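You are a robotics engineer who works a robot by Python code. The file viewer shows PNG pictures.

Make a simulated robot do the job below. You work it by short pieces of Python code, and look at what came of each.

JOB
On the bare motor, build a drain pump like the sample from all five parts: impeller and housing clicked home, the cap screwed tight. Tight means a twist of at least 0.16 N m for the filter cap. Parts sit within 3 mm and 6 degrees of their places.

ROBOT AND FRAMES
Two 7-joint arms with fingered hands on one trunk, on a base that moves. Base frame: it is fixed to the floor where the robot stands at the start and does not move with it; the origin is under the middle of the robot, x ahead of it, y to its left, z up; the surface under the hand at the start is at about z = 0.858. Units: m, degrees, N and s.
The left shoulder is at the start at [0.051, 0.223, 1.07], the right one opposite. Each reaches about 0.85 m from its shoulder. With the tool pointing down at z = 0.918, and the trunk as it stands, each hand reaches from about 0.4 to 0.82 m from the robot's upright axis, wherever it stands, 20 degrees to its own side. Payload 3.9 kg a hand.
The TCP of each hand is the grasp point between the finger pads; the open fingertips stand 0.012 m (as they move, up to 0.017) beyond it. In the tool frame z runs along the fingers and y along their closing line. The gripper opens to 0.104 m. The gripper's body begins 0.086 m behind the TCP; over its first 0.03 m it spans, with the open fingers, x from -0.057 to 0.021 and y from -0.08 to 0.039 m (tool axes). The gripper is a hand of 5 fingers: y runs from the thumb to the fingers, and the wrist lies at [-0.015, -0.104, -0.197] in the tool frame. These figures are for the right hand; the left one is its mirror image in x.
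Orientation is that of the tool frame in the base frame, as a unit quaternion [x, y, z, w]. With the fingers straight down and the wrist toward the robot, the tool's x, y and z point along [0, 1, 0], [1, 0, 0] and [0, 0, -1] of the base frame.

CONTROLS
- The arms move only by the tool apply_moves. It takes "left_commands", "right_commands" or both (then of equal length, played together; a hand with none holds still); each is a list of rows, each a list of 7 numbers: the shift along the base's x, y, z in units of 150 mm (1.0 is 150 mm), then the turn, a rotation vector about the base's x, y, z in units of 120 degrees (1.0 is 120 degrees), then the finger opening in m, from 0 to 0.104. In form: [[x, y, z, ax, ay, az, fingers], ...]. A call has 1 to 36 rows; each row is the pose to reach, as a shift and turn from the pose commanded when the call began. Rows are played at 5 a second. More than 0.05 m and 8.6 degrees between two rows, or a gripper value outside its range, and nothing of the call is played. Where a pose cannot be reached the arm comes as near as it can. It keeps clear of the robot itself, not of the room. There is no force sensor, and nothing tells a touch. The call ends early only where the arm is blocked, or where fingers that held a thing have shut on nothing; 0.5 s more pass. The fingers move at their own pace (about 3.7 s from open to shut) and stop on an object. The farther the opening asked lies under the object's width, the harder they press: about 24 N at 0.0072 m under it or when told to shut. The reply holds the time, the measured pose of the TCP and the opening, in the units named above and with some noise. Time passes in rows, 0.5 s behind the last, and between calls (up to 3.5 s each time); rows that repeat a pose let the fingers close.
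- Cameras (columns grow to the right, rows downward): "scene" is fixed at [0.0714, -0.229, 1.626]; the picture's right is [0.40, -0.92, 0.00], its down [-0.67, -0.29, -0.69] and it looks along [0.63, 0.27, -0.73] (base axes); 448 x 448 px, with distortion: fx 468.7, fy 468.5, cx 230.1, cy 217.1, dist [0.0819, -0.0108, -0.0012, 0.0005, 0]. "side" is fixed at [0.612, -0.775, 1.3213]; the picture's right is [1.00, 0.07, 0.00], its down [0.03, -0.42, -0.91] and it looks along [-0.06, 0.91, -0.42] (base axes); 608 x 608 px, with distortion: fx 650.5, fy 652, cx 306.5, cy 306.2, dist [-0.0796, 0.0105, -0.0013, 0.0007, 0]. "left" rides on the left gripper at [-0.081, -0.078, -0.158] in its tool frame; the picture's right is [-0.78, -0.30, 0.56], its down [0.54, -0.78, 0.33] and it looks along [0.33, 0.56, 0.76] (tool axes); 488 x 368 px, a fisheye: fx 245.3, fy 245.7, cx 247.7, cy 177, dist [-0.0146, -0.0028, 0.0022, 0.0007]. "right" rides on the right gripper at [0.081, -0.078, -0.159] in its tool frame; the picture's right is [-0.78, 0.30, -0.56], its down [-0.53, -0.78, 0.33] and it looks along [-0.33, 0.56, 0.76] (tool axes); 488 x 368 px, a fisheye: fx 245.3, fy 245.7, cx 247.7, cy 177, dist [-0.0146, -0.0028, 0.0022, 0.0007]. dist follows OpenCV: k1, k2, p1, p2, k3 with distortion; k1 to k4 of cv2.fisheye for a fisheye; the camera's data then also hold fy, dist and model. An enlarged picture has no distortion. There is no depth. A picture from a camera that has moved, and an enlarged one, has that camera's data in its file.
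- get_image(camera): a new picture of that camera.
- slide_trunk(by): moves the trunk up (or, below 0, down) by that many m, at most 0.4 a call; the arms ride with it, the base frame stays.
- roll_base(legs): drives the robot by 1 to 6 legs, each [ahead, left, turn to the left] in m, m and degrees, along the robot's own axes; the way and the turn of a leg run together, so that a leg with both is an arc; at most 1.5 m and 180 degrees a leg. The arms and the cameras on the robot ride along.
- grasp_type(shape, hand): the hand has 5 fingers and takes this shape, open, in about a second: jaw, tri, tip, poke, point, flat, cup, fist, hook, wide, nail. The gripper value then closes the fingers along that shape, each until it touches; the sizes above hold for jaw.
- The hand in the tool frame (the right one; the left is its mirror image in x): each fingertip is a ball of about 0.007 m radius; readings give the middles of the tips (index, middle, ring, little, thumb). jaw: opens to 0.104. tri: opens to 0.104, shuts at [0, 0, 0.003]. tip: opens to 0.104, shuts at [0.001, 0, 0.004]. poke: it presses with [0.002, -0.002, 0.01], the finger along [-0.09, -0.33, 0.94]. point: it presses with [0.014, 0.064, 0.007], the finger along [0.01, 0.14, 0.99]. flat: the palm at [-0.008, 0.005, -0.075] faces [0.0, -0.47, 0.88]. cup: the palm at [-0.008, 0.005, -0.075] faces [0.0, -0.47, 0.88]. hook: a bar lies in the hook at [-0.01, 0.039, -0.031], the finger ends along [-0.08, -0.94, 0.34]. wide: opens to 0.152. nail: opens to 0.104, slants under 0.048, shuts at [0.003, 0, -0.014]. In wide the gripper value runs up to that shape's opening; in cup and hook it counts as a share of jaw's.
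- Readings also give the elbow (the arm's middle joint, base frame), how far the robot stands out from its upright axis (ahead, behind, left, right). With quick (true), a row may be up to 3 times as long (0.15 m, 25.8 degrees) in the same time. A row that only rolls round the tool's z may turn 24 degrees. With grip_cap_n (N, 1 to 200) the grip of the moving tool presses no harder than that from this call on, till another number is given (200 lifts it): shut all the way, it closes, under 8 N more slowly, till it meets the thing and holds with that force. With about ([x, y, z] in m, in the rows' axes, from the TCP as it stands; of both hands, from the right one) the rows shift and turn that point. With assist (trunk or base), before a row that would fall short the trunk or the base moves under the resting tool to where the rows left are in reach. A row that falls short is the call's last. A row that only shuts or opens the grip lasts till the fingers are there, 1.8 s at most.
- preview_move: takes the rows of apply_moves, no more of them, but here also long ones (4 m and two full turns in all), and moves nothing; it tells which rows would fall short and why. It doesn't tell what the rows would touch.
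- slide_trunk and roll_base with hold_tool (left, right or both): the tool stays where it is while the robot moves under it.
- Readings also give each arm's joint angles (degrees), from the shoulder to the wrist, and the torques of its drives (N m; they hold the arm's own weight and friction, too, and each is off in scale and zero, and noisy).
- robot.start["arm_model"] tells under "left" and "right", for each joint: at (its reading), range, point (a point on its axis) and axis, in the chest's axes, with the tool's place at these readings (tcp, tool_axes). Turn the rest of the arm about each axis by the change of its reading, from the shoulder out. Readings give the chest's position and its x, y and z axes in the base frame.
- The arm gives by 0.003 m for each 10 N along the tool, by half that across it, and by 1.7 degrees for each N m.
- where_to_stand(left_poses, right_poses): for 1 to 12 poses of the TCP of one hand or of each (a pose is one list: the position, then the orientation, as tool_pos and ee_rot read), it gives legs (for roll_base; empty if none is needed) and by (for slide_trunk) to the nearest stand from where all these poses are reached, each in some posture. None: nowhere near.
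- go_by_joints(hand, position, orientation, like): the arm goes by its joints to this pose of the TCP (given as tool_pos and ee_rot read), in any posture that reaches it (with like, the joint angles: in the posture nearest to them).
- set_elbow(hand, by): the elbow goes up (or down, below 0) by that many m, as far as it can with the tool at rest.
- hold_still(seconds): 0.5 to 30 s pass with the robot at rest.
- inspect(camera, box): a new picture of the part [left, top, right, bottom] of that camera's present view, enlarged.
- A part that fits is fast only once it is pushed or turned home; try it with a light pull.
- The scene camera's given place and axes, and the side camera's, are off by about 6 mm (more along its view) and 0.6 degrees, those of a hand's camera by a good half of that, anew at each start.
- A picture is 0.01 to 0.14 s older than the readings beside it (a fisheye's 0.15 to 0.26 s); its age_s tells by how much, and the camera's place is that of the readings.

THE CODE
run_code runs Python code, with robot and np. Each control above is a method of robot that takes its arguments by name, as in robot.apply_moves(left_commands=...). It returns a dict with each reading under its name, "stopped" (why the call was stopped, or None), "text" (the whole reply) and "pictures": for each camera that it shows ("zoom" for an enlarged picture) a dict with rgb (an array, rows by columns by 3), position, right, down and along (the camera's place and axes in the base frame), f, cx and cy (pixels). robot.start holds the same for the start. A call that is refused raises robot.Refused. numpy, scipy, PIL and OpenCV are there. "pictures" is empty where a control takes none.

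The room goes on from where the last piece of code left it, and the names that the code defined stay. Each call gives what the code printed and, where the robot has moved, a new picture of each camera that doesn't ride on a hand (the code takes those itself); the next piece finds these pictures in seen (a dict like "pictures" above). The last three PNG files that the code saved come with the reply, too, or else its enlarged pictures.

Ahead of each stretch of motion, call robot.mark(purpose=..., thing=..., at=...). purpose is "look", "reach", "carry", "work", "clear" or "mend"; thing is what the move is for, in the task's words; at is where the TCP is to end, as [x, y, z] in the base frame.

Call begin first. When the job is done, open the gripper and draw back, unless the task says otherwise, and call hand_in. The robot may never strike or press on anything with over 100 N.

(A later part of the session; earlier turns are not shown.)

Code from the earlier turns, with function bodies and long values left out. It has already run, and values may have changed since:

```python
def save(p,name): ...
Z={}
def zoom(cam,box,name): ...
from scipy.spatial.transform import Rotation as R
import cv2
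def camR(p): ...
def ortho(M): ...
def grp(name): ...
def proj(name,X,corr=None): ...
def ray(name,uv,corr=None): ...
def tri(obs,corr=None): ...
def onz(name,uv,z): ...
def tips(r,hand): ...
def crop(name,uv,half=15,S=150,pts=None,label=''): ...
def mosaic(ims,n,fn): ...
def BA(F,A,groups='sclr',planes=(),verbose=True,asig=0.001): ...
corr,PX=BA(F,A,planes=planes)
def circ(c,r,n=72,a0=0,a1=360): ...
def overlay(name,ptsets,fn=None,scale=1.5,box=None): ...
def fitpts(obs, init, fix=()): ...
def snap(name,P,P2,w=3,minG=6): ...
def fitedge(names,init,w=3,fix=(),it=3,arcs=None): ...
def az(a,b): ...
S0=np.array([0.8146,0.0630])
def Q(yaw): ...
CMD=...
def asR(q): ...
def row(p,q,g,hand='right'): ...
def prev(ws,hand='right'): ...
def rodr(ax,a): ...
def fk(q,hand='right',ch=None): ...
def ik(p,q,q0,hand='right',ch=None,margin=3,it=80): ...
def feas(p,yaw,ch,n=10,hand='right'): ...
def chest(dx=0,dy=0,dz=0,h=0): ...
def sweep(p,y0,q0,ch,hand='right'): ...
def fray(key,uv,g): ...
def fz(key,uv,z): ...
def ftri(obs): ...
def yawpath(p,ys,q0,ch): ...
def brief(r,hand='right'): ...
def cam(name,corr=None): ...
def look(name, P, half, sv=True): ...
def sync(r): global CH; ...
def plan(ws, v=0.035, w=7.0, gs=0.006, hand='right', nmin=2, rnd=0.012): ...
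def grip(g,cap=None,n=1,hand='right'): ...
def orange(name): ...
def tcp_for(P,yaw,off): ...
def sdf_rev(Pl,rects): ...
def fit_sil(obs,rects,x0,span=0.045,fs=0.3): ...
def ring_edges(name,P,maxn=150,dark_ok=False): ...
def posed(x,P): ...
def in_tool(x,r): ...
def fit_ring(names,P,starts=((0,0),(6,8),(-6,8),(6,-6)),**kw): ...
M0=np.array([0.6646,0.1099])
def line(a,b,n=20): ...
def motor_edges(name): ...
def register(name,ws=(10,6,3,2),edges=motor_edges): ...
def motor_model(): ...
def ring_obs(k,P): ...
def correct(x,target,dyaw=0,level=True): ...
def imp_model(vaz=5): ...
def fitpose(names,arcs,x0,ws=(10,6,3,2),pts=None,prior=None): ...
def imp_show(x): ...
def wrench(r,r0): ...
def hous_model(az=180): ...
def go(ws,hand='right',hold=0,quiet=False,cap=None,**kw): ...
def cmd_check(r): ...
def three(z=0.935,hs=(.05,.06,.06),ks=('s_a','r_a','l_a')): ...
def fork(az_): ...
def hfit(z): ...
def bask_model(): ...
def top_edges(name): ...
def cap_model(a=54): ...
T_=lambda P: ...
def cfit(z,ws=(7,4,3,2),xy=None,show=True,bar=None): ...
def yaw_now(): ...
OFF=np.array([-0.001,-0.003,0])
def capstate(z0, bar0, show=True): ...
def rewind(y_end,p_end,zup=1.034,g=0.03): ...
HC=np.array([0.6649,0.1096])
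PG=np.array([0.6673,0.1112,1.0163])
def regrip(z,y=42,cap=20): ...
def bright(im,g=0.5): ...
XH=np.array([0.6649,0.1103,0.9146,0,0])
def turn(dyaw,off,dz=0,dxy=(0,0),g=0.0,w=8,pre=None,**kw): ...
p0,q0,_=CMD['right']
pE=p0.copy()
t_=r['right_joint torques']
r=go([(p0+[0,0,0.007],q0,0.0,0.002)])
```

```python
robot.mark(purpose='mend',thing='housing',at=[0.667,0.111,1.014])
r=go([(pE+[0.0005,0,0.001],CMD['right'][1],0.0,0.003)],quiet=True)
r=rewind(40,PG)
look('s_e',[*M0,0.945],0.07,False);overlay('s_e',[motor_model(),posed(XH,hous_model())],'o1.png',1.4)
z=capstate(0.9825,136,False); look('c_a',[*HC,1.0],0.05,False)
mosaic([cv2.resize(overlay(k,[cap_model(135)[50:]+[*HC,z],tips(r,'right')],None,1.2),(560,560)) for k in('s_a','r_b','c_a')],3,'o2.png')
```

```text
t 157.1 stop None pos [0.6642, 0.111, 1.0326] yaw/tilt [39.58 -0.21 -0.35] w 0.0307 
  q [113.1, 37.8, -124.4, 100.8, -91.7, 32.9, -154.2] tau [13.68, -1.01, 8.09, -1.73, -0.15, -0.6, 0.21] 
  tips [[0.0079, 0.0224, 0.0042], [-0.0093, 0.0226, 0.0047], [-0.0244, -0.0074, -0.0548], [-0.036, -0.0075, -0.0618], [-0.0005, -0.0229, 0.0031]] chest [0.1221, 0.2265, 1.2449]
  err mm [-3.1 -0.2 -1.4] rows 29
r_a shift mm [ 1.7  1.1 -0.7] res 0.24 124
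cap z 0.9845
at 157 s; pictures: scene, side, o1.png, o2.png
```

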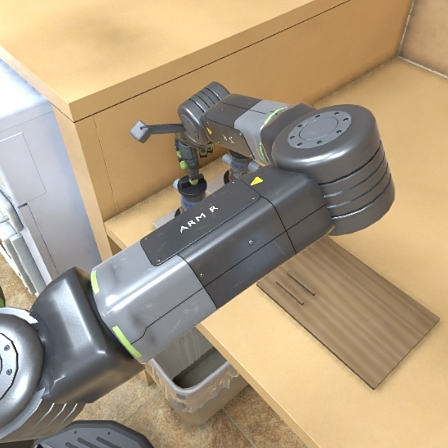

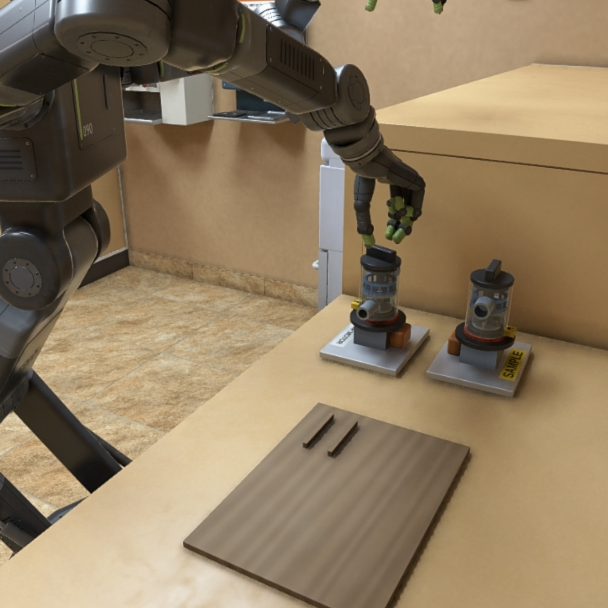

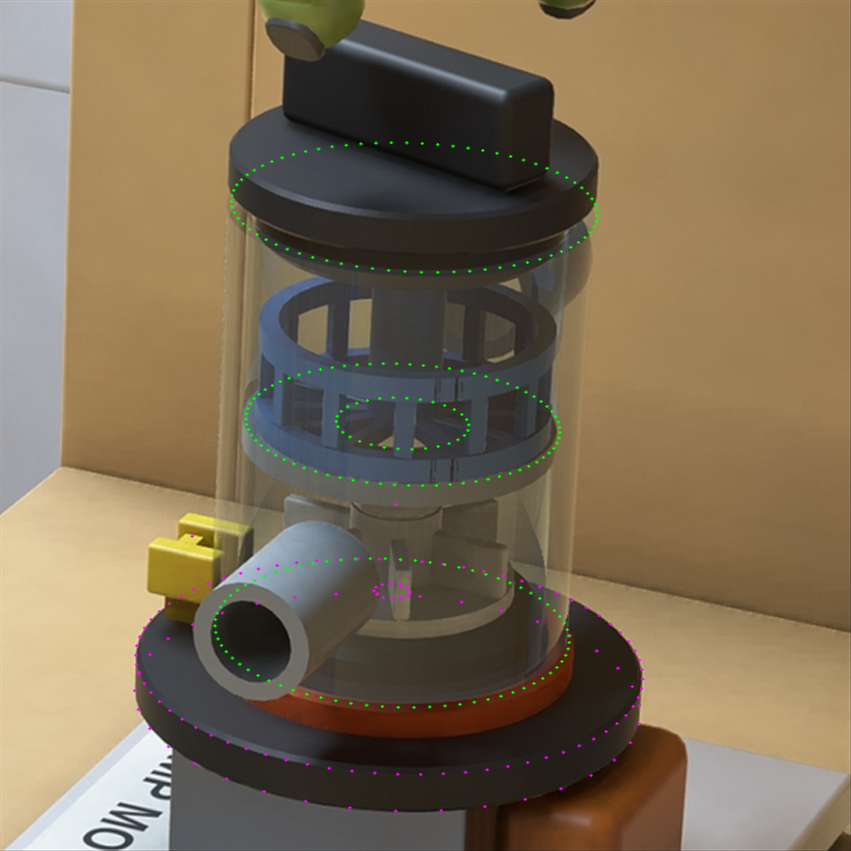

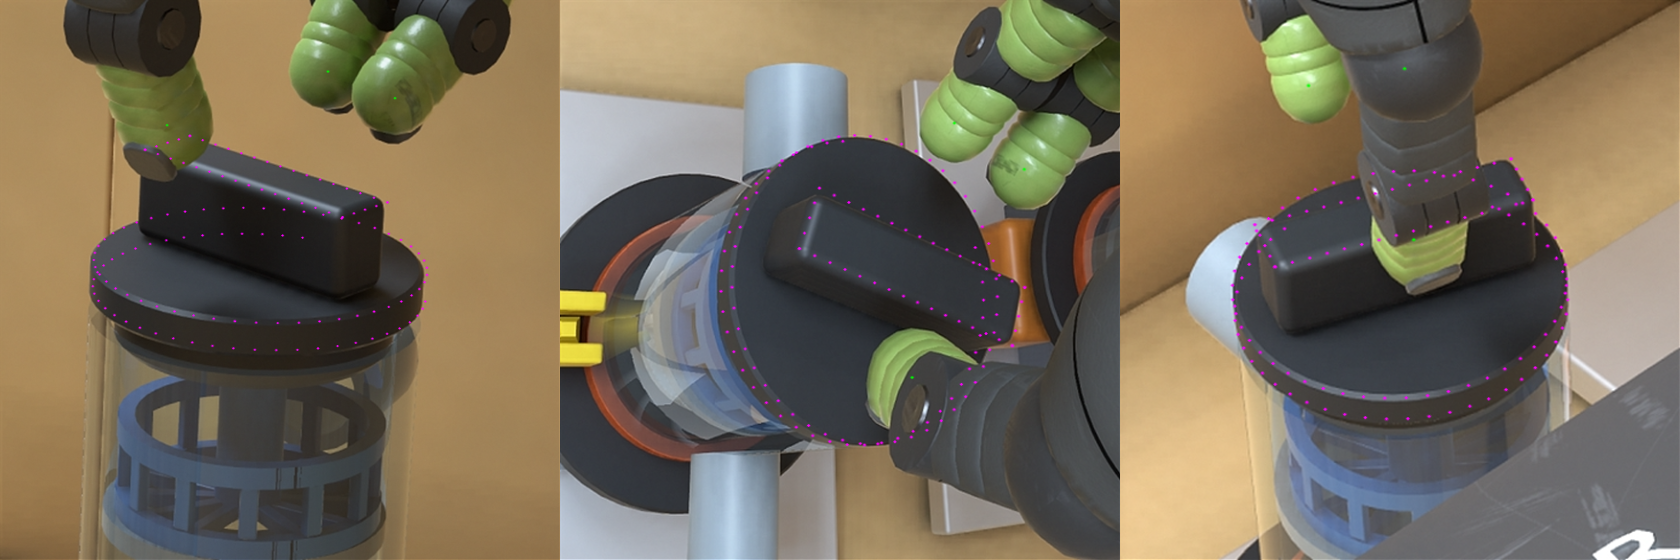

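```python
PG=np.array([0.6668,0.1112,1.0155])
r=regrip(1.0155,y=40,cap=22); tau0=r['right_joint torques']
p0,q0,_=CMD['right']; pG=p0.copy()
r=go([(p0+[0,0,0.012],q0,0.0,0.002)]); print('force',wrench(r,tau0))
HARC2=[(.0338,.0256,-80,80),(0,.0293,-80,80)]
def hstate(z0,zc=None,fn='o1.png'):
    look('s_e',[*M0,0.95],0.07,False); look('r_a',[*M0,0.95],0.09,False); register('r_a')
    z=capstate(z0+0.0688,0,False); look('r_a',[*M0,0.95],0.08,False); register('r_a')
    X=np.array([*M0,z-0.0688,0,0]); print('housing z about',round(z-0.0688,4))
    overlay('s_e',[posed(X,hous_model()),cap_model(135)[40:]+[*M0,z],posed(X,fork(156))[:32]],'o1.png',1.4)
    overlay('r_a',[posed(X,hous_model())[:72],cap_model(135)[40:]+[*M0,z],posed(X,fork(156))[:32]],'o2.png',1.7)
    return z
hstate(0.927)
```

```text
free tau [14.01, -1.2, 8.19, -2.11, -0.13, -0.76, 0.2]
t 160.4 stop None pos [0.665, 0.1111, 1.0144] yaw/tilt [39.58 -0.21 -0.35] w 0.0065 
  q [111.1, 37.1, -125.1, 100.4, -94.8, 31.3, -152.1] tau [14.2, -0.44, 8.43, -1.61, 0.02, -0.73, 0.12] 
  tips [[0.0098, 0.0067, 0.0045], [-0.0077, 0.0092, 0.003], [-0.025, -0.0071, -0.0629], [-0.0355, -0.0071, -0.0676], [0.0002, -0.0137, 0.0033]] chest [0.1223, 0.2266, 1.2449]
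force [-1.8 -0.9  1.7]
t 162.3 stop None pos [0.6641, 0.1119, 1.0282] yaw/tilt [39.59 -0.11 -0.3 ] w 0.007 
  q [112.2, 37.6, -124.2, 100.5, -92.7, 32.6, -153.6] tau [14.69, -0.21, 8.76, -2.16, 0.07, -0.74, 0.12] 
  tips [[0.0069, 0.0071, 0.0043], [-0.0077, 0.0092, 0.003], [-0.0251, -0.0053, -0.0651], [-0.0372, -0.0057, -0.0699], [0.0002, -0.0137, 0.0033]] chest [0.1224, 0.2266, 1.2449]
  err mm [-2.7  0.7  0.7] rows 8
force [ 0.  -0.5  1.1]
r_a shift mm [ 3.3  1.9 -1.1] res 0.24 124
r_a shift mm [ 3.3  1.9 -0.8] res 0.24 124
cap z 0.9955
r_a shift mm [ 3.4  1.9 -1.1] res 0.27 122
housing z about 0.9267
at 162 s; pictures: scene, side, o1.png, o2.png
```

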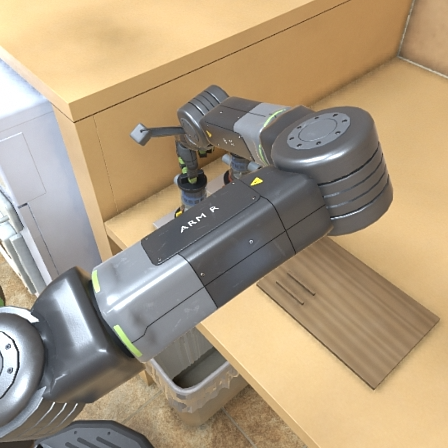

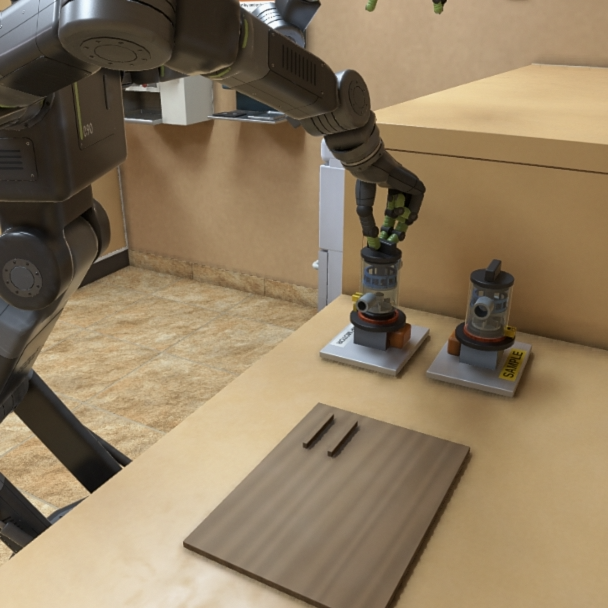

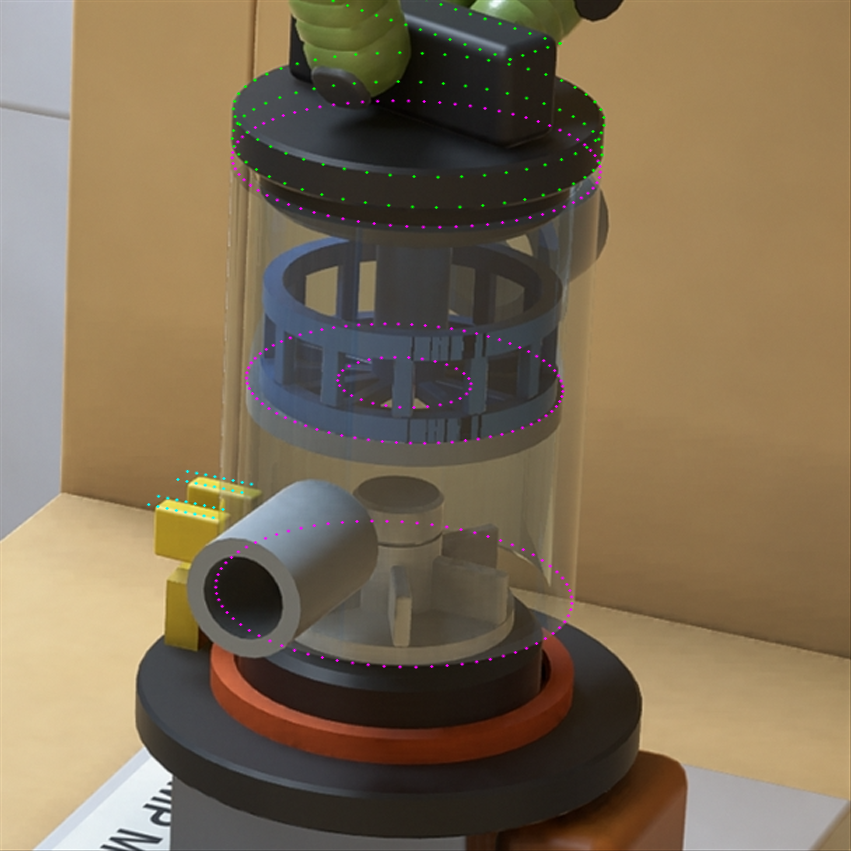

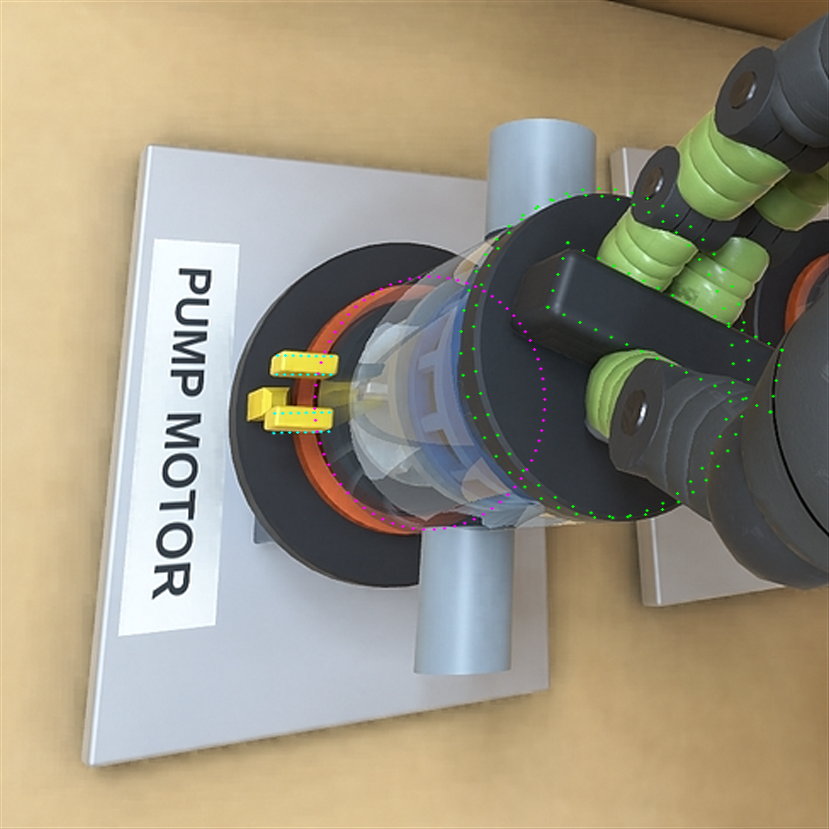

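```python
tau0=r['right_joint torques']; p0,q0,_=CMD['right']; q1=R.from_euler('z',1,degrees=True)*q0
robot.mark(purpose='work',thing='housing',at=[0.667,0.111,1.011])
r=go([(pG+[0,0,0.010],q1,0.0,0.002),(pG+[0,0,-0.007],q1,0.0,0.0025)]); print('force',wrench(r,tau0))
z=hstate(0.914)
if z<0.985:
    r=go([(pG+[0,0,-0.018],q1,0.0,0.002)]); print('force',wrench(r,tau0))
    z=hstate(0.9135)
```

```text
t 164.3 stop None pos [0.6652, 0.1121, 1.0126] yaw/tilt [40.87 -0.3   0.11] w 0.0061 
  q [111.1, 37.0, -125.6, 99.7, -92.6, 30.0, -155.2] tau [11.23, -1.69, 6.2, -1.39, 0.05, -0.33, 0.14] 
  tips [[0.0087, 0.0076, 0.0037], [-0.0077, 0.0092, 0.003], [-0.0249, -0.0048, -0.0648], [-0.0372, -0.0057, -0.0699], [0.0002, -0.0137, 0.0033]] chest [0.1215, 0.2269, 1.2451]
  err mm [-1.6  0.9  4.1] rows 9
force [ 1.5  2.  -8.2]
r_a shift mm [0.9 0.8 1.2] res 0.24 124
r_a shift mm [1.  0.8 1.3] res 0.21 128
cap z 0.9825
r_a shift mm [1.  0.9 1.2] res 0.21 124
housing z about 0.9137
t 166.0 stop None pos [0.6647, 0.1133, 1.0126] yaw/tilt [40.97 -0.76  0.28] w 0.0066 
  q [110.6, 36.9, -125.6, 99.4, -93.5, 29.5, -154.6] tau [3.05, -1.93, 1.01, -0.18, 0.16, 0.78, -0.04] 
  tips [[0.0071, 0.0052, 0.0042], [-0.0081, 0.0078, 0.0027], [-0.0249, -0.0048, -0.0648], [-0.0372, -0.0057, -0.0699], [-0.0012, -0.0128, 0.0021]] chest [0.1195, 0.2275, 1.2454]
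  err mm [-2.1  2.1 15.1] rows 7
force [  3.7   3.6 -24.3]
r_a shift mm [ 1.4  1.7 -0.7] res 0.25 126
r_a shift mm [ 1.2  1.7 -0.4] res 0.24 124
cap z 0.9824
r_a shift mm [ 1.4  1.7 -0.9] res 0.24 123
housing z about 0.9136
at 166 s; pictures: scene, side, o1.png, o2.png
```

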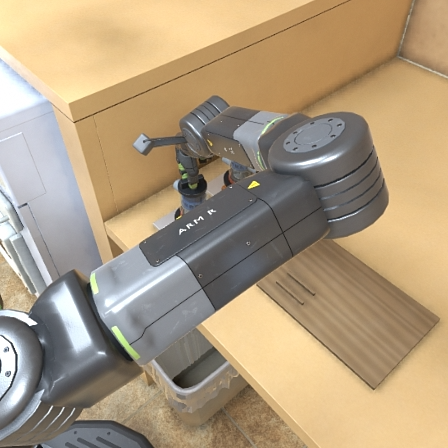

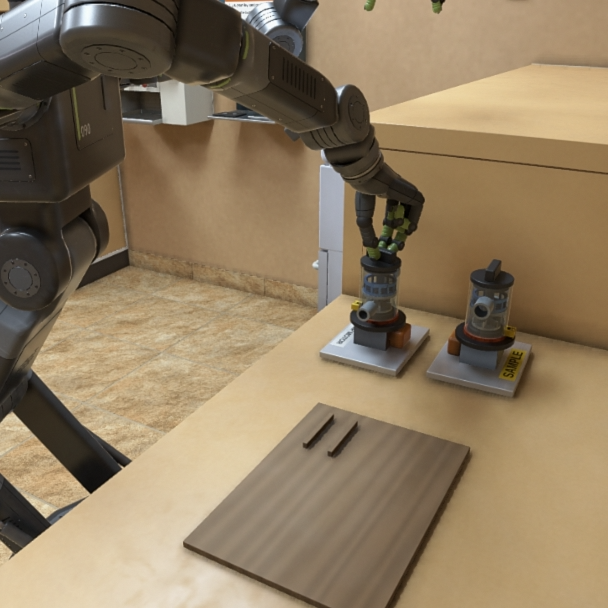

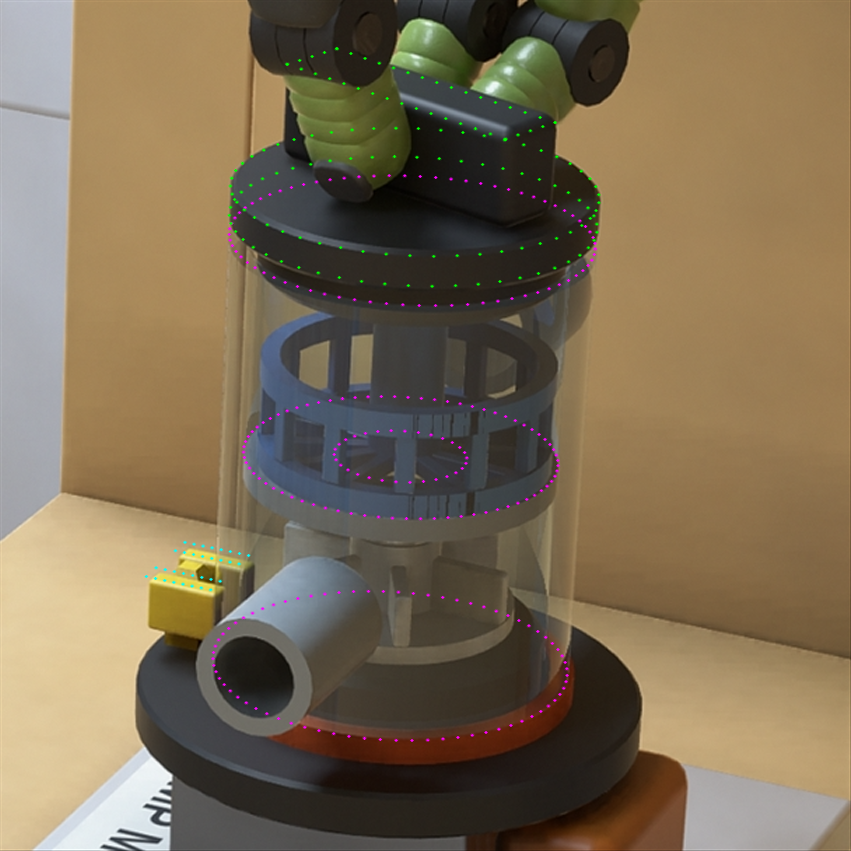

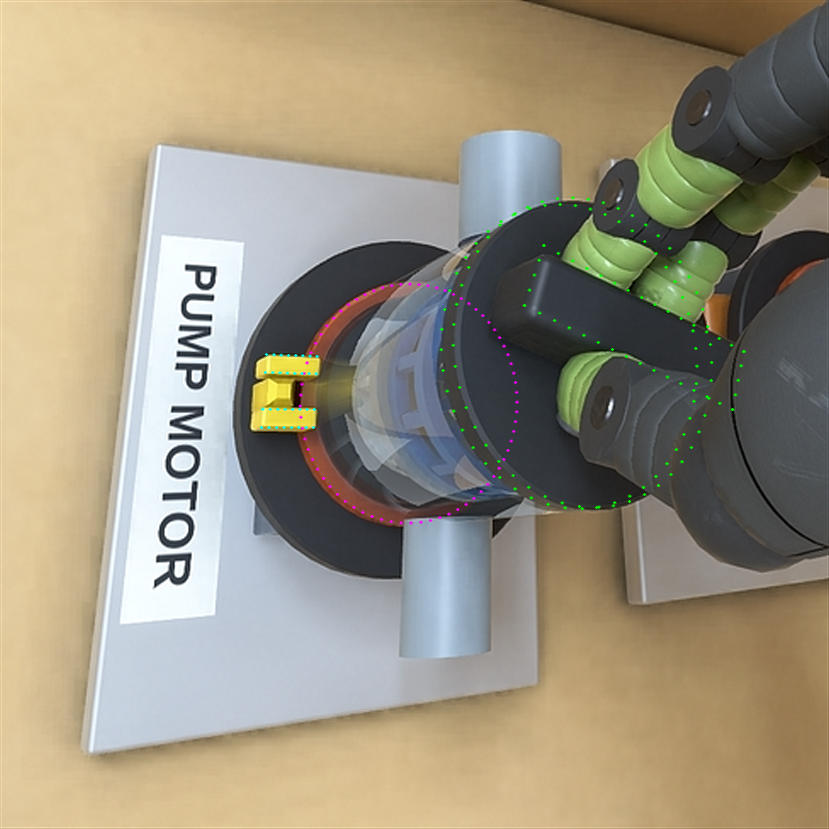

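```python
r=go([(pG+[0,0,-0.023],q1,0.0,0.002)]); print('force',wrench(r,tau0))
z=hstate(0.9135)
r=go([(pG+[0,0,0.0015],q1,0.0,0.004)]); print('force',wrench(r,tau0))
z=hstate(0.915)
```

```text
t 166.9 stop None pos [0.6658, 0.1129, 1.0106] yaw/tilt [40.82 -0.97  0.19] w 0.0066 
  q [110.4, 36.7, -125.6, 99.3, -93.9, 29.4, -154.3] tau [1.03, -3.49, -0.23, 0.99, 0.39, 1.16, -0.03] 
  tips [[0.0071, 0.0052, 0.0042], [-0.0075, 0.0076, 0.0018], [-0.0249, -0.0048, -0.0648], [-0.0372, -0.0057, -0.0699], [-0.0014, -0.015, 0.0032]] chest [0.1186, 0.2264, 1.2445]
  err mm [-1.   1.7 18.1] rows 4
force [  2.3   4.9 -28.2]
r_a shift mm [1.4 2.1 0.4] res 0.25 122
r_a shift mm [1.3 2.  0.6] res 0.23 127
cap z 0.9825
r_a shift mm [1.4 2.1 0.3] res 0.25 123
housing z about 0.9137
t 168.9 stop None pos [0.6655, 0.113, 1.0167] yaw/tilt [ 4.082e+01 -2.600e-01  1.000e-02] w 0.0059 
  q [111.3, 37.4, -125.0, 100.2, -92.5, 30.9, -155.2] tau [14.96, -1.24, 8.87, -1.97, 0.12, -0.66, 0.24] 
  tips [[0.0077, 0.0074, 0.0032], [-0.0078, 0.0085, 0.0037], [-0.0249, -0.0048, -0.0648], [-0.0372, -0.0057, -0.0699], [-0.0014, -0.015, 0.0032]] chest [0.1232, 0.2264, 1.2451]
  err mm [-1.3  1.8 -0.3] rows 8
force [-0.6  0.5  0.2]
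r_a shift mm [ 1.4  0.4 -0.6] res 0.23 123
r_a shift mm [ 1.3  0.3 -0.4] res 0.23 124
cap z 0.9868
r_a shift mm [ 1.4  0.4 -0.7] res 0.24 120
housing z about 0.918
at 169 s; pictures: scene, side, o1.png, o2.png
```

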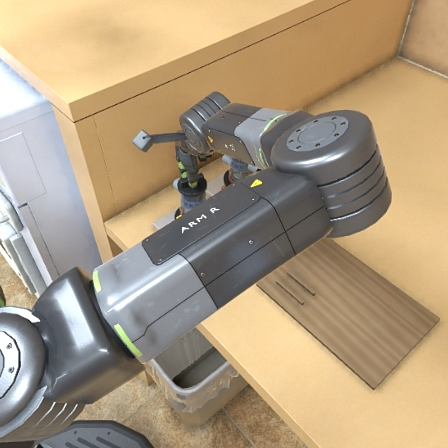

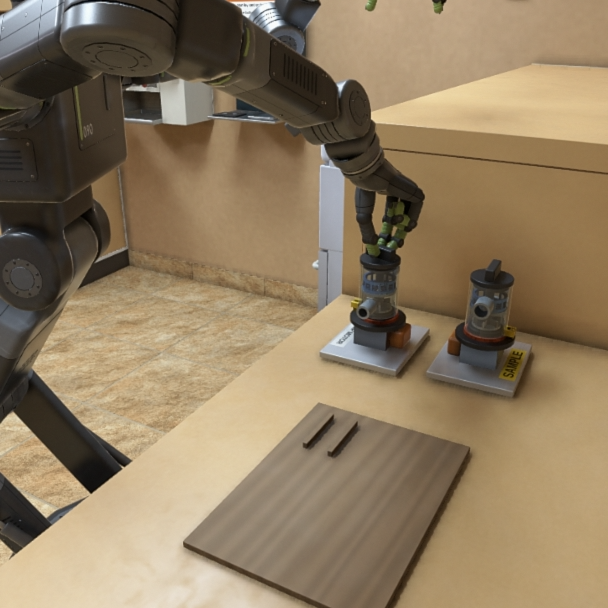

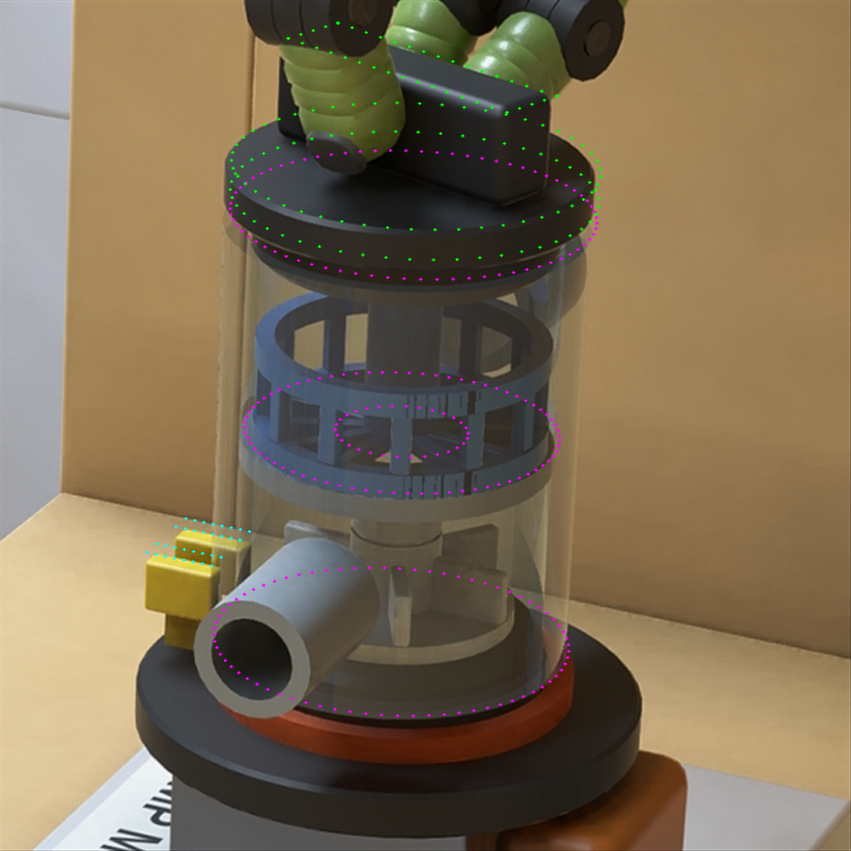

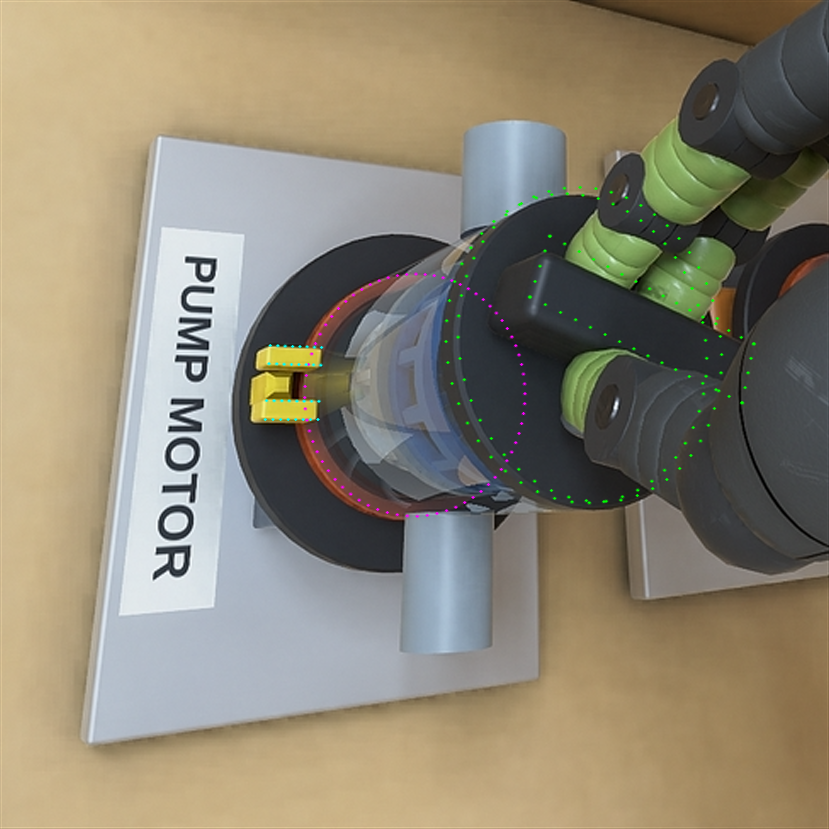

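```python
robot.mark(purpose='mend',thing='housing',at=[0.667,0.111,1.017])
# commanded z for cap height zc (free): from the last state
zoff=CMD['right'][0][2]-0.9868
pX=np.array([pG[0]+0.0005,pG[1]+0.0003])
def at(h,dxy=(0,0)): return np.array([pX[0]+dxy[0],pX[1]+dxy[1],0.9824+h+zoff])
r=go([(at(0.010),q1,0.0,0.004),(at(0.038),q1,0.0,0.007)]); print('force',wrench(r,tau0))
look('s_b',[*M0,0.935],0.05)
def full(h):
    z=hstate(0.9136+h)
    three(0.96,(.075,.1,.11))
    A_={'s_a':[(.0688+.010,.0293,-80,80),(.0688+.0152,.0291,100,260),(.0338,.0256,-80,80),(0,.0293,-60,60)],'r_a':[(.0688+.010,.0293,-80,80),(.0688+.0152,.0291,100,260)],'l_a':[(.0688+.010,.0293,-80,80)]}
    return fitpose(('s_a','r_a','l_a'),A_,[*M0,z-0.0688,0,0],ws=(6,4,3,2),prior=0.5)
x=full(0.038)
```

```text
t 170.7 stop None pos [0.6645, 0.1121, 1.0494] yaw/tilt [ 4.082e+01 -2.600e-01  1.000e-02] w 0.0073 
  q [114.1, 38.3, -122.4, 100.2, -87.5, 34.9, -158.8] tau [14.97, -0.07, 8.87, -2.58, 0.04, -0.8, 0.14] 
  tips [[0.0073, 0.0071, 0.0048], [-0.0111, 0.0082, 0.0033], [-0.0249, -0.0048, -0.0648], [-0.0372, -0.0057, -0.0699], [-0.0014, -0.0138, 0.0031]] chest [0.1232, 0.2263, 1.2452]
  err mm [-2.8  0.6 -1.2] rows 7
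force [ 0.5 -0.1  0.4]
r_a shift mm [ 1.4  0.2 -2.3] res 0.24 128
r_a shift mm [ 1.3  0.2 -2.2] res 0.24 134
cap z 1.0191
r_a shift mm [ 1.4  0.2 -2.5] res 0.23 127
housing z about 0.9503
r_a shift mm [ 1.3  0.2 -2.1] res 0.24 133
l_a shift mm [-0.7  0.4 -0.1] res 0.17 92
pose [ 0.6649  0.1113  0.9501  0.8578 -0.1329] off mm [0.3 1.4] res px 0.57 156
at 171 s; pictures: scene, side, s_b.png, o1.png, o2.png
```

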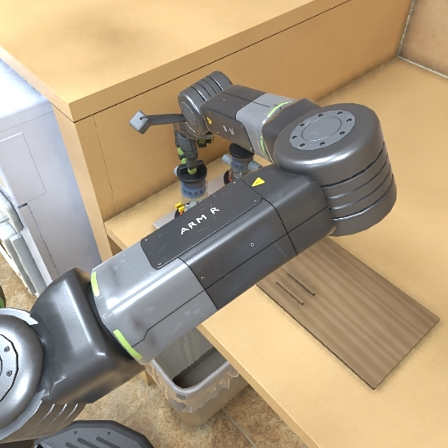

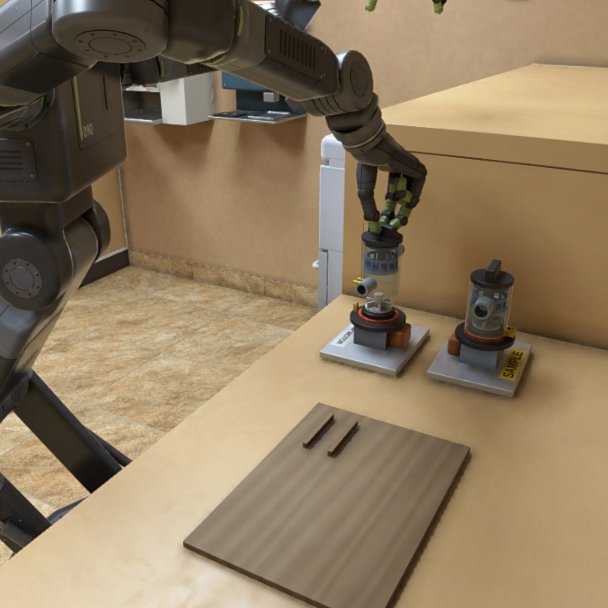

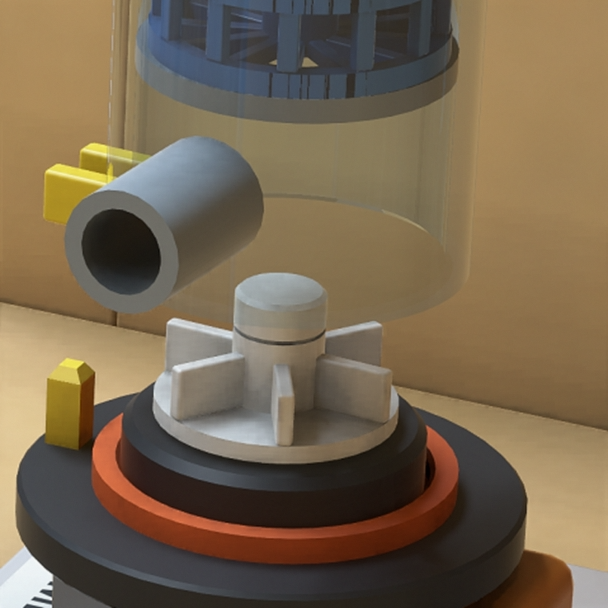

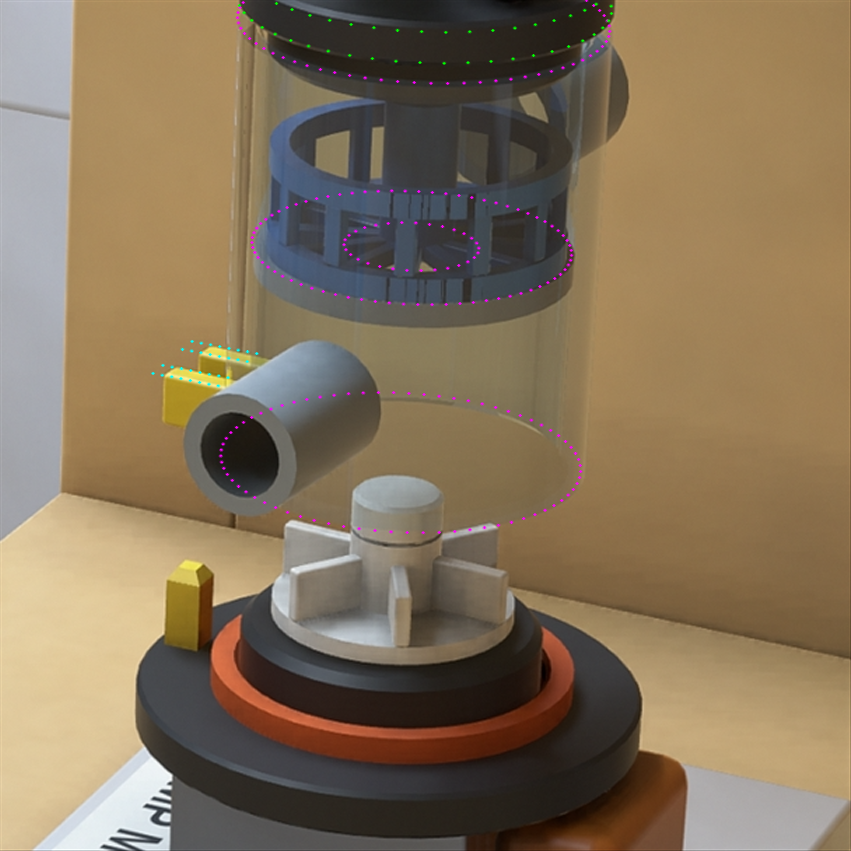

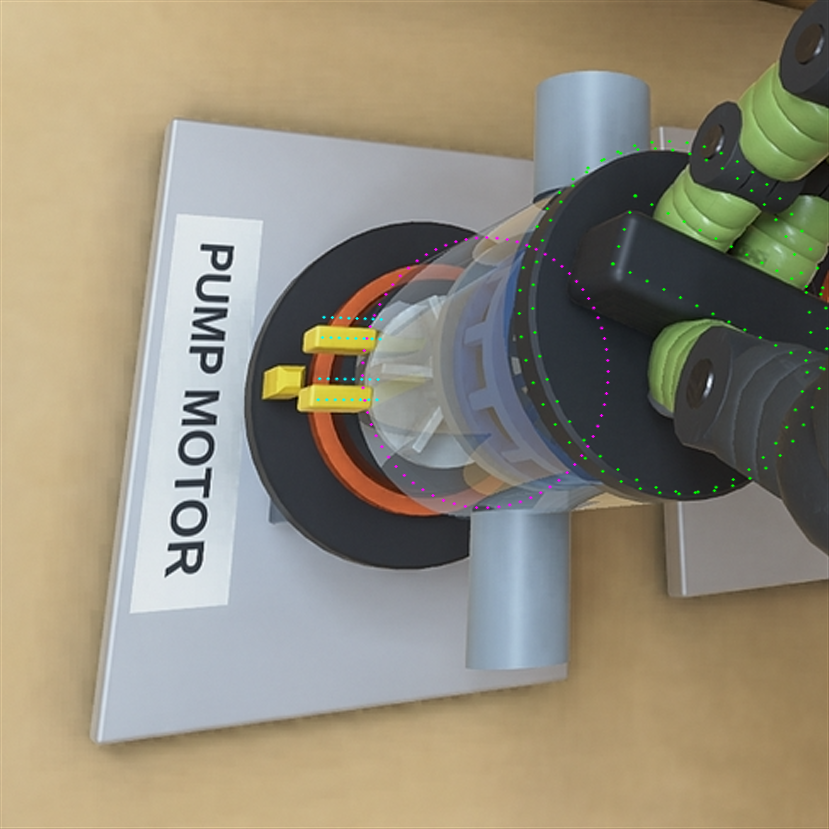

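```python
X=np.array([*M0,0.9503,0,0])
def fork(az_):
    u=np.array([np.cos(np.radians(az_)),np.sin(np.radians(az_)),0]); v=np.array([-u[1],u[0],0]); P=[]
    for s in(-.008,-.004,.004,.008): P.append(np.linspace(u*.0293,u*.0405,5)+v*s+[0,0,.0093])
    a=np.radians(np.arange(0,360,20))[:,None]
    P.append(-v*.051+[0,0,.053]+.011*(np.cos(a)*u+np.sin(a)*np.array([0,0,1])))
    P.append(v*.0575+[0,0,.022]+.009*(np.cos(a)*u+np.sin(a)*np.array([0,0,1])))
    return np.vstack(P)
def multi(X,fn='o1.png'):
    ims=[]
    for k,dz,h in[('s_1',.02,.06),('s_2',.01,.075),('s_3',.03,.10),('l_1',.0,.09),('r_1',.0,.07),('r_2',.01,.1)]:
        look(k,[*M0,X[2]+dz],h,False)
        if k[0]=='l': Z[k]['position']=Z[k]['position']+[.0011,-.0015,-.0011]
        if k[0] in 'lr': register(k)
        c=proj(k,X[:3]+[0,0,.015])[0]; e=np.abs(proj(k,posed(X,fork(156)))-c).max()*1.15
        o=overlay(k,[posed(X,fork(156)),np.vstack([PX['key'],circ([*M0,0.909],0.042,36)])],None,500/(2*e),[c[0]-e,c[1]-e,c[0]+e,c[1]+e]); ims.append(cv2.resize(o,(500,500)))
    mosaic(ims,3,fn)
multi(X)
```

```text
l_1 shift mm [-0.6 -0.6 -0.5] res 0.25 89
r_1 shift mm [ 1.4  0.2 -2.6] res 0.23 124
r_2 shift mm [ 1.3  0.2 -2.2] res 0.24 134
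at 171 s; pictures: o1.png
```

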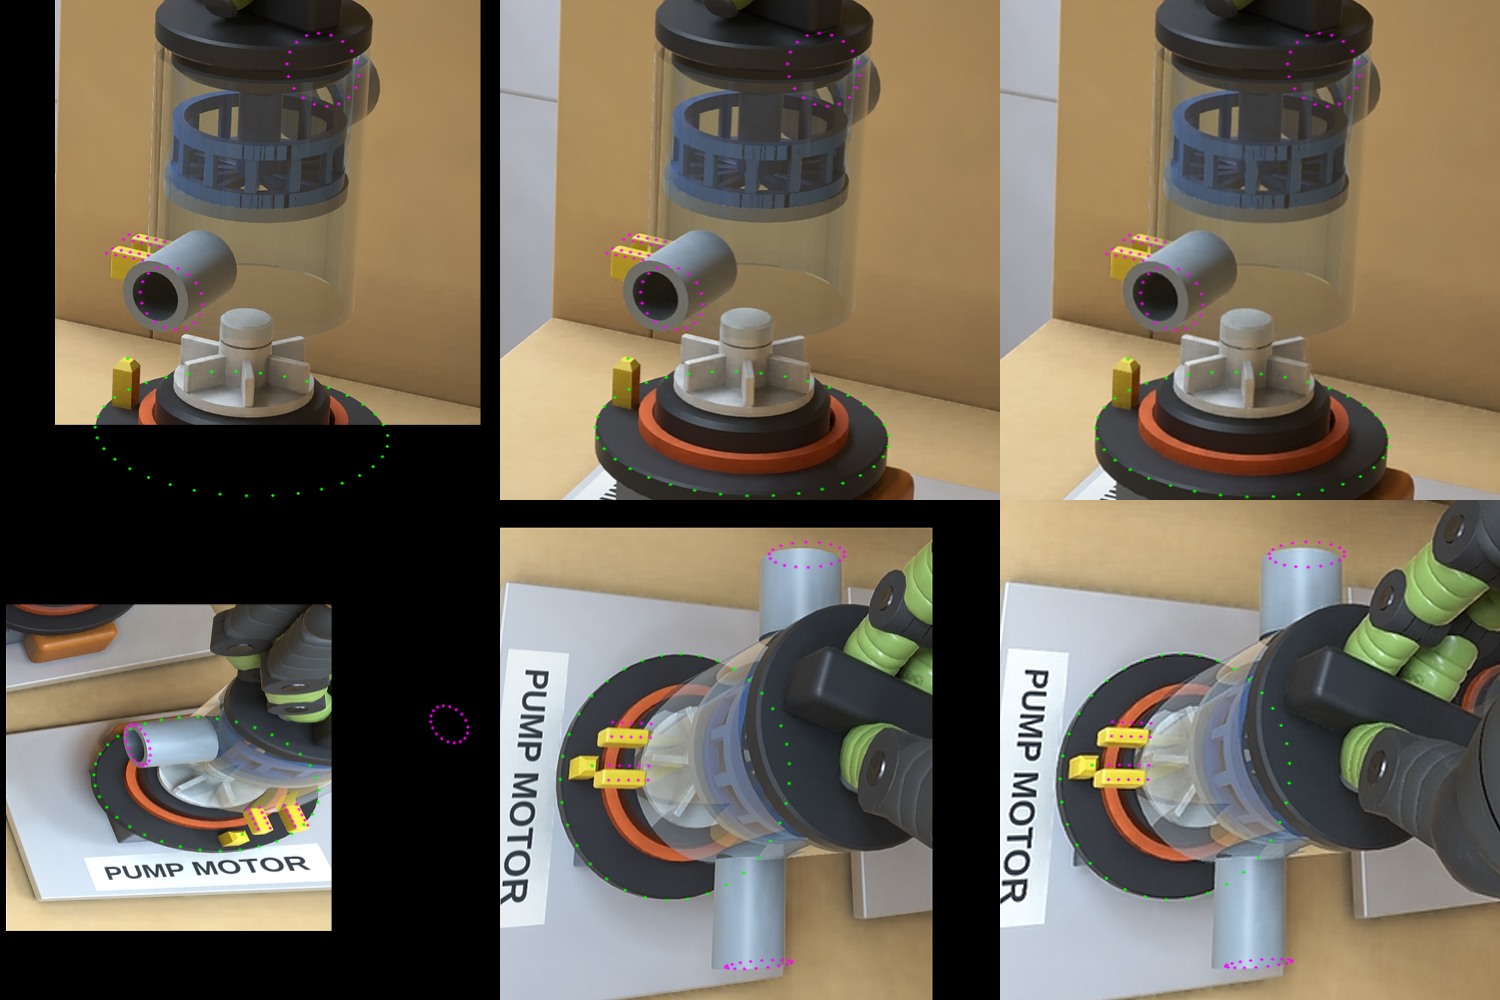

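```python
r=robot.hold_still(seconds=0.5); brief(r); multi(X)
```

```text
t 171.2 stop None pos [0.6646, 0.1125, 1.0491] yaw/tilt [ 4.082e+01 -2.600e-01  1.000e-02] w 0.0074 
  q [114.0, 38.2, -122.5, 100.2, -87.6, 34.9, -158.6] tau [14.15, -1.3, 9.04, -2.11, -0.09, -0.93, 0.16] 
  tips [[0.0073, 0.0071, 0.0048], [-0.0111, 0.0082, 0.0033], [-0.0249, -0.0048, -0.0648], [-0.0372, -0.0057, -0.0699], [-0.0014, -0.0138, 0.0031]] chest [0.1232, 0.2263, 1.2452]
l_1 shift mm [-0.6 -0.5 -0.2] res 0.21 97
r_1 shift mm [ 1.8 -0.3 -0.1] res 0.25 136
r_2 shift mm [ 1.7 -0.3 -0. ] res 0.23 139
at 171 s; pictures: scene, side, o1.png
```

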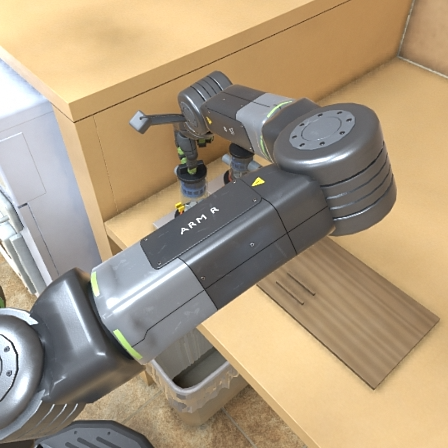

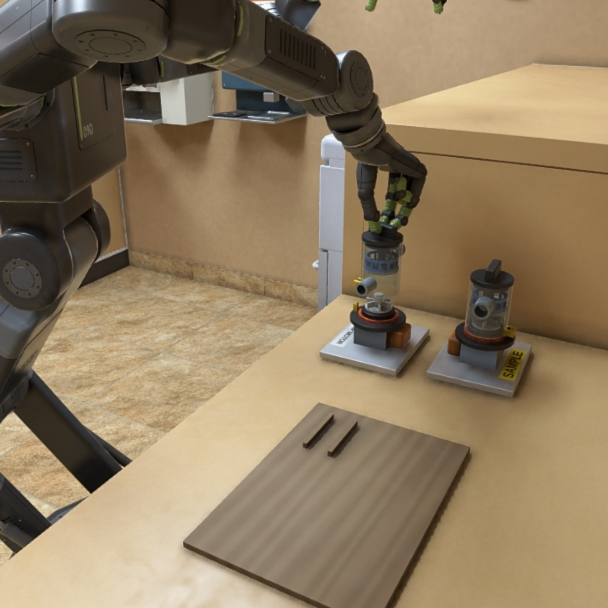

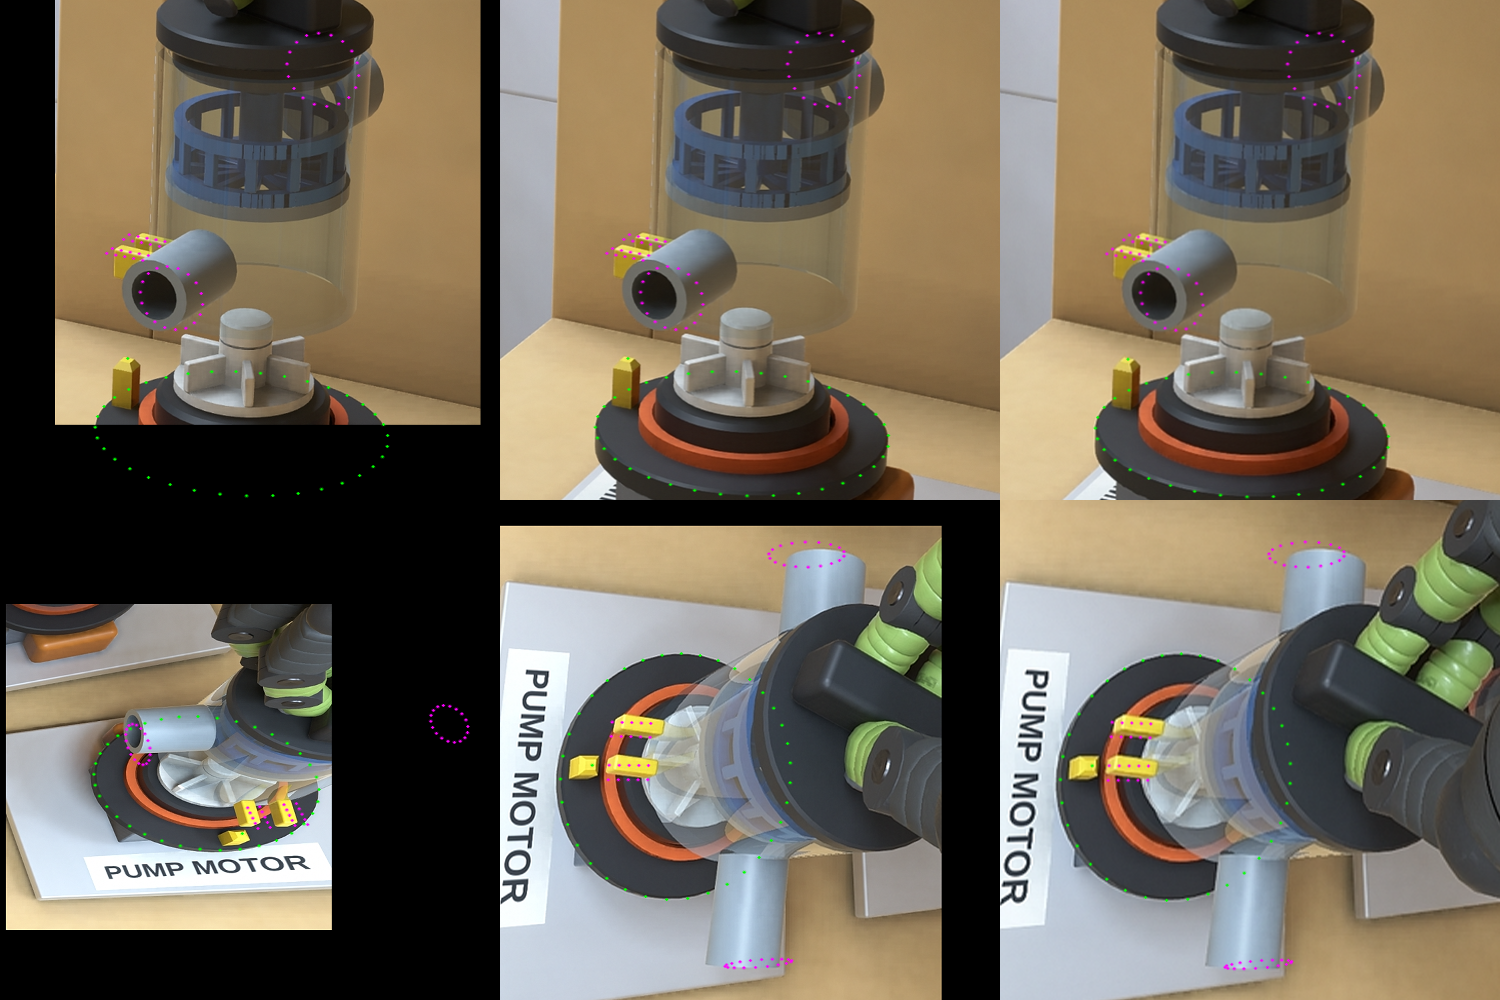

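```python
def fork_az(x,names=('r_a','l_a')):
    out=[]
    for k in names:
        hsv=cv2.cvtColor(Z[k]['rgb'],cv2.COLOR_RGB2HSV); m=((hsv[...,0]>22)&(hsv[...,0]<34)&(hsv[...,1]>125)&(hsv[...,2]>140)).astype(np.float32)
        m=cv2.resize(m,None,fx=3,fy=3,interpolation=cv2.INTER_LINEAR); best=[]
        for a in np.arange(144,168,0.25):
            u=np.array([np.cos(np.radians(a)),np.sin(np.radians(a)),0]); v=np.array([-u[1],u[0],0]); M=np.zeros(m.shape,np.uint8)
            for s in(-1,1):
                P=np.array([u*rr+v*s*w+[0,0,z] for rr in(.0295,.041) for w in(.0042,.0081) for z in(.0005,.0093)])
                cv2.fillConvexPoly(M,cv2.convexHull(np.int32((proj(k,posed(x,P))*3+1)*16)),1,shift=4)
            best.append(((m*M).sum()/max(1,M.sum()),a))
        s,a=max(best); out.append(a); print('  fork',k,a,round(float(s),2))
    return out
x=full(0.037); fa=fork_az(x)
assert abs(fa[0]-fa[1])<2.5
x[3:]*=0.7
p,q=correct(x,[M0[0],M0[1]+0.0002,0.9285],dyaw=156-np.mean(fa))
r=go([(p,q,0.0,0.004)],hold=2); tau0=r['right_joint torques']
x=full(0.015); fa=fork_az(x); multi(np.array([*M0,x[2],0,0]),'o3.png')
```

```text
r_a shift mm [ 1.8 -0.3 -0.2] res 0.23 138
r_a shift mm [ 1.8 -0.3 -0.1] res 0.23 138
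cap z 1.0192
r_a shift mm [ 1.8 -0.3 -0.2] res 0.24 135
housing z about 0.9504
r_a shift mm [ 1.7 -0.3 -0.1] res 0.22 139
l_a shift mm [-0.7  0.5  0.4] res 0.21 93
pose [ 0.6657  0.11    0.9509  1.0853 -0.4356] off mm [1.1 0.1] res px 0.48 186
  fork r_a 153.25 0.73
  fork l_a 153.5 0.68
t 173.3 stop None pos [0.6649, 0.1133, 1.028] yaw/tilt [43.74 -0.   -0.87] w 0.0077 
  q [112.1, 37.3, -123.9, 99.3, -87.4, 32.6, -162.0] tau [14.79, -0.07, 8.94, -2.33, 0.01, -0.87, 0.15] 
  tips [[0.0064, 0.008, 0.0035], [-0.0111, 0.0082, 0.0033], [-0.0249, -0.0048, -0.0648], [-0.0372, -0.0057, -0.0699], [-0.0022, -0.0141, 0.002]] chest [0.1232, 0.2263, 1.2454]
  err mm [-1.7  0.3 -0.2] rows 9
r_a shift mm [ 1.7  1.  -1.5] res 0.25 126
r_a shift mm [ 1.6  1.  -1.2] res 0.23 125
cap z 0.9972
r_a shift mm [ 1.7  1.  -1.6] res 0.25 125
housing z about 0.9284
r_a shift mm [ 1.6  0.9 -1.2] res 0.24 125
l_a shift mm [-0.8  0.5  0.1] res 0.24 89
pose [ 0.6655  0.1083  0.9291 -0.5336 -0.2632] off mm [ 0.9 -1.6] res px 0.42 184
  fork r_a 155.75 0.75
  fork l_a 156.25 0.67
l_1 shift mm [-0.8 -0.3  0.3] res 0.03 92
r_1 shift mm [ 1.8  1.  -1.8] res 0.29 126
r_2 shift mm [ 1.7  0.9 -1.4] res 0.25 126
at 173 s; pictures: scene, side, o1.png, o2.png, o3.png
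```

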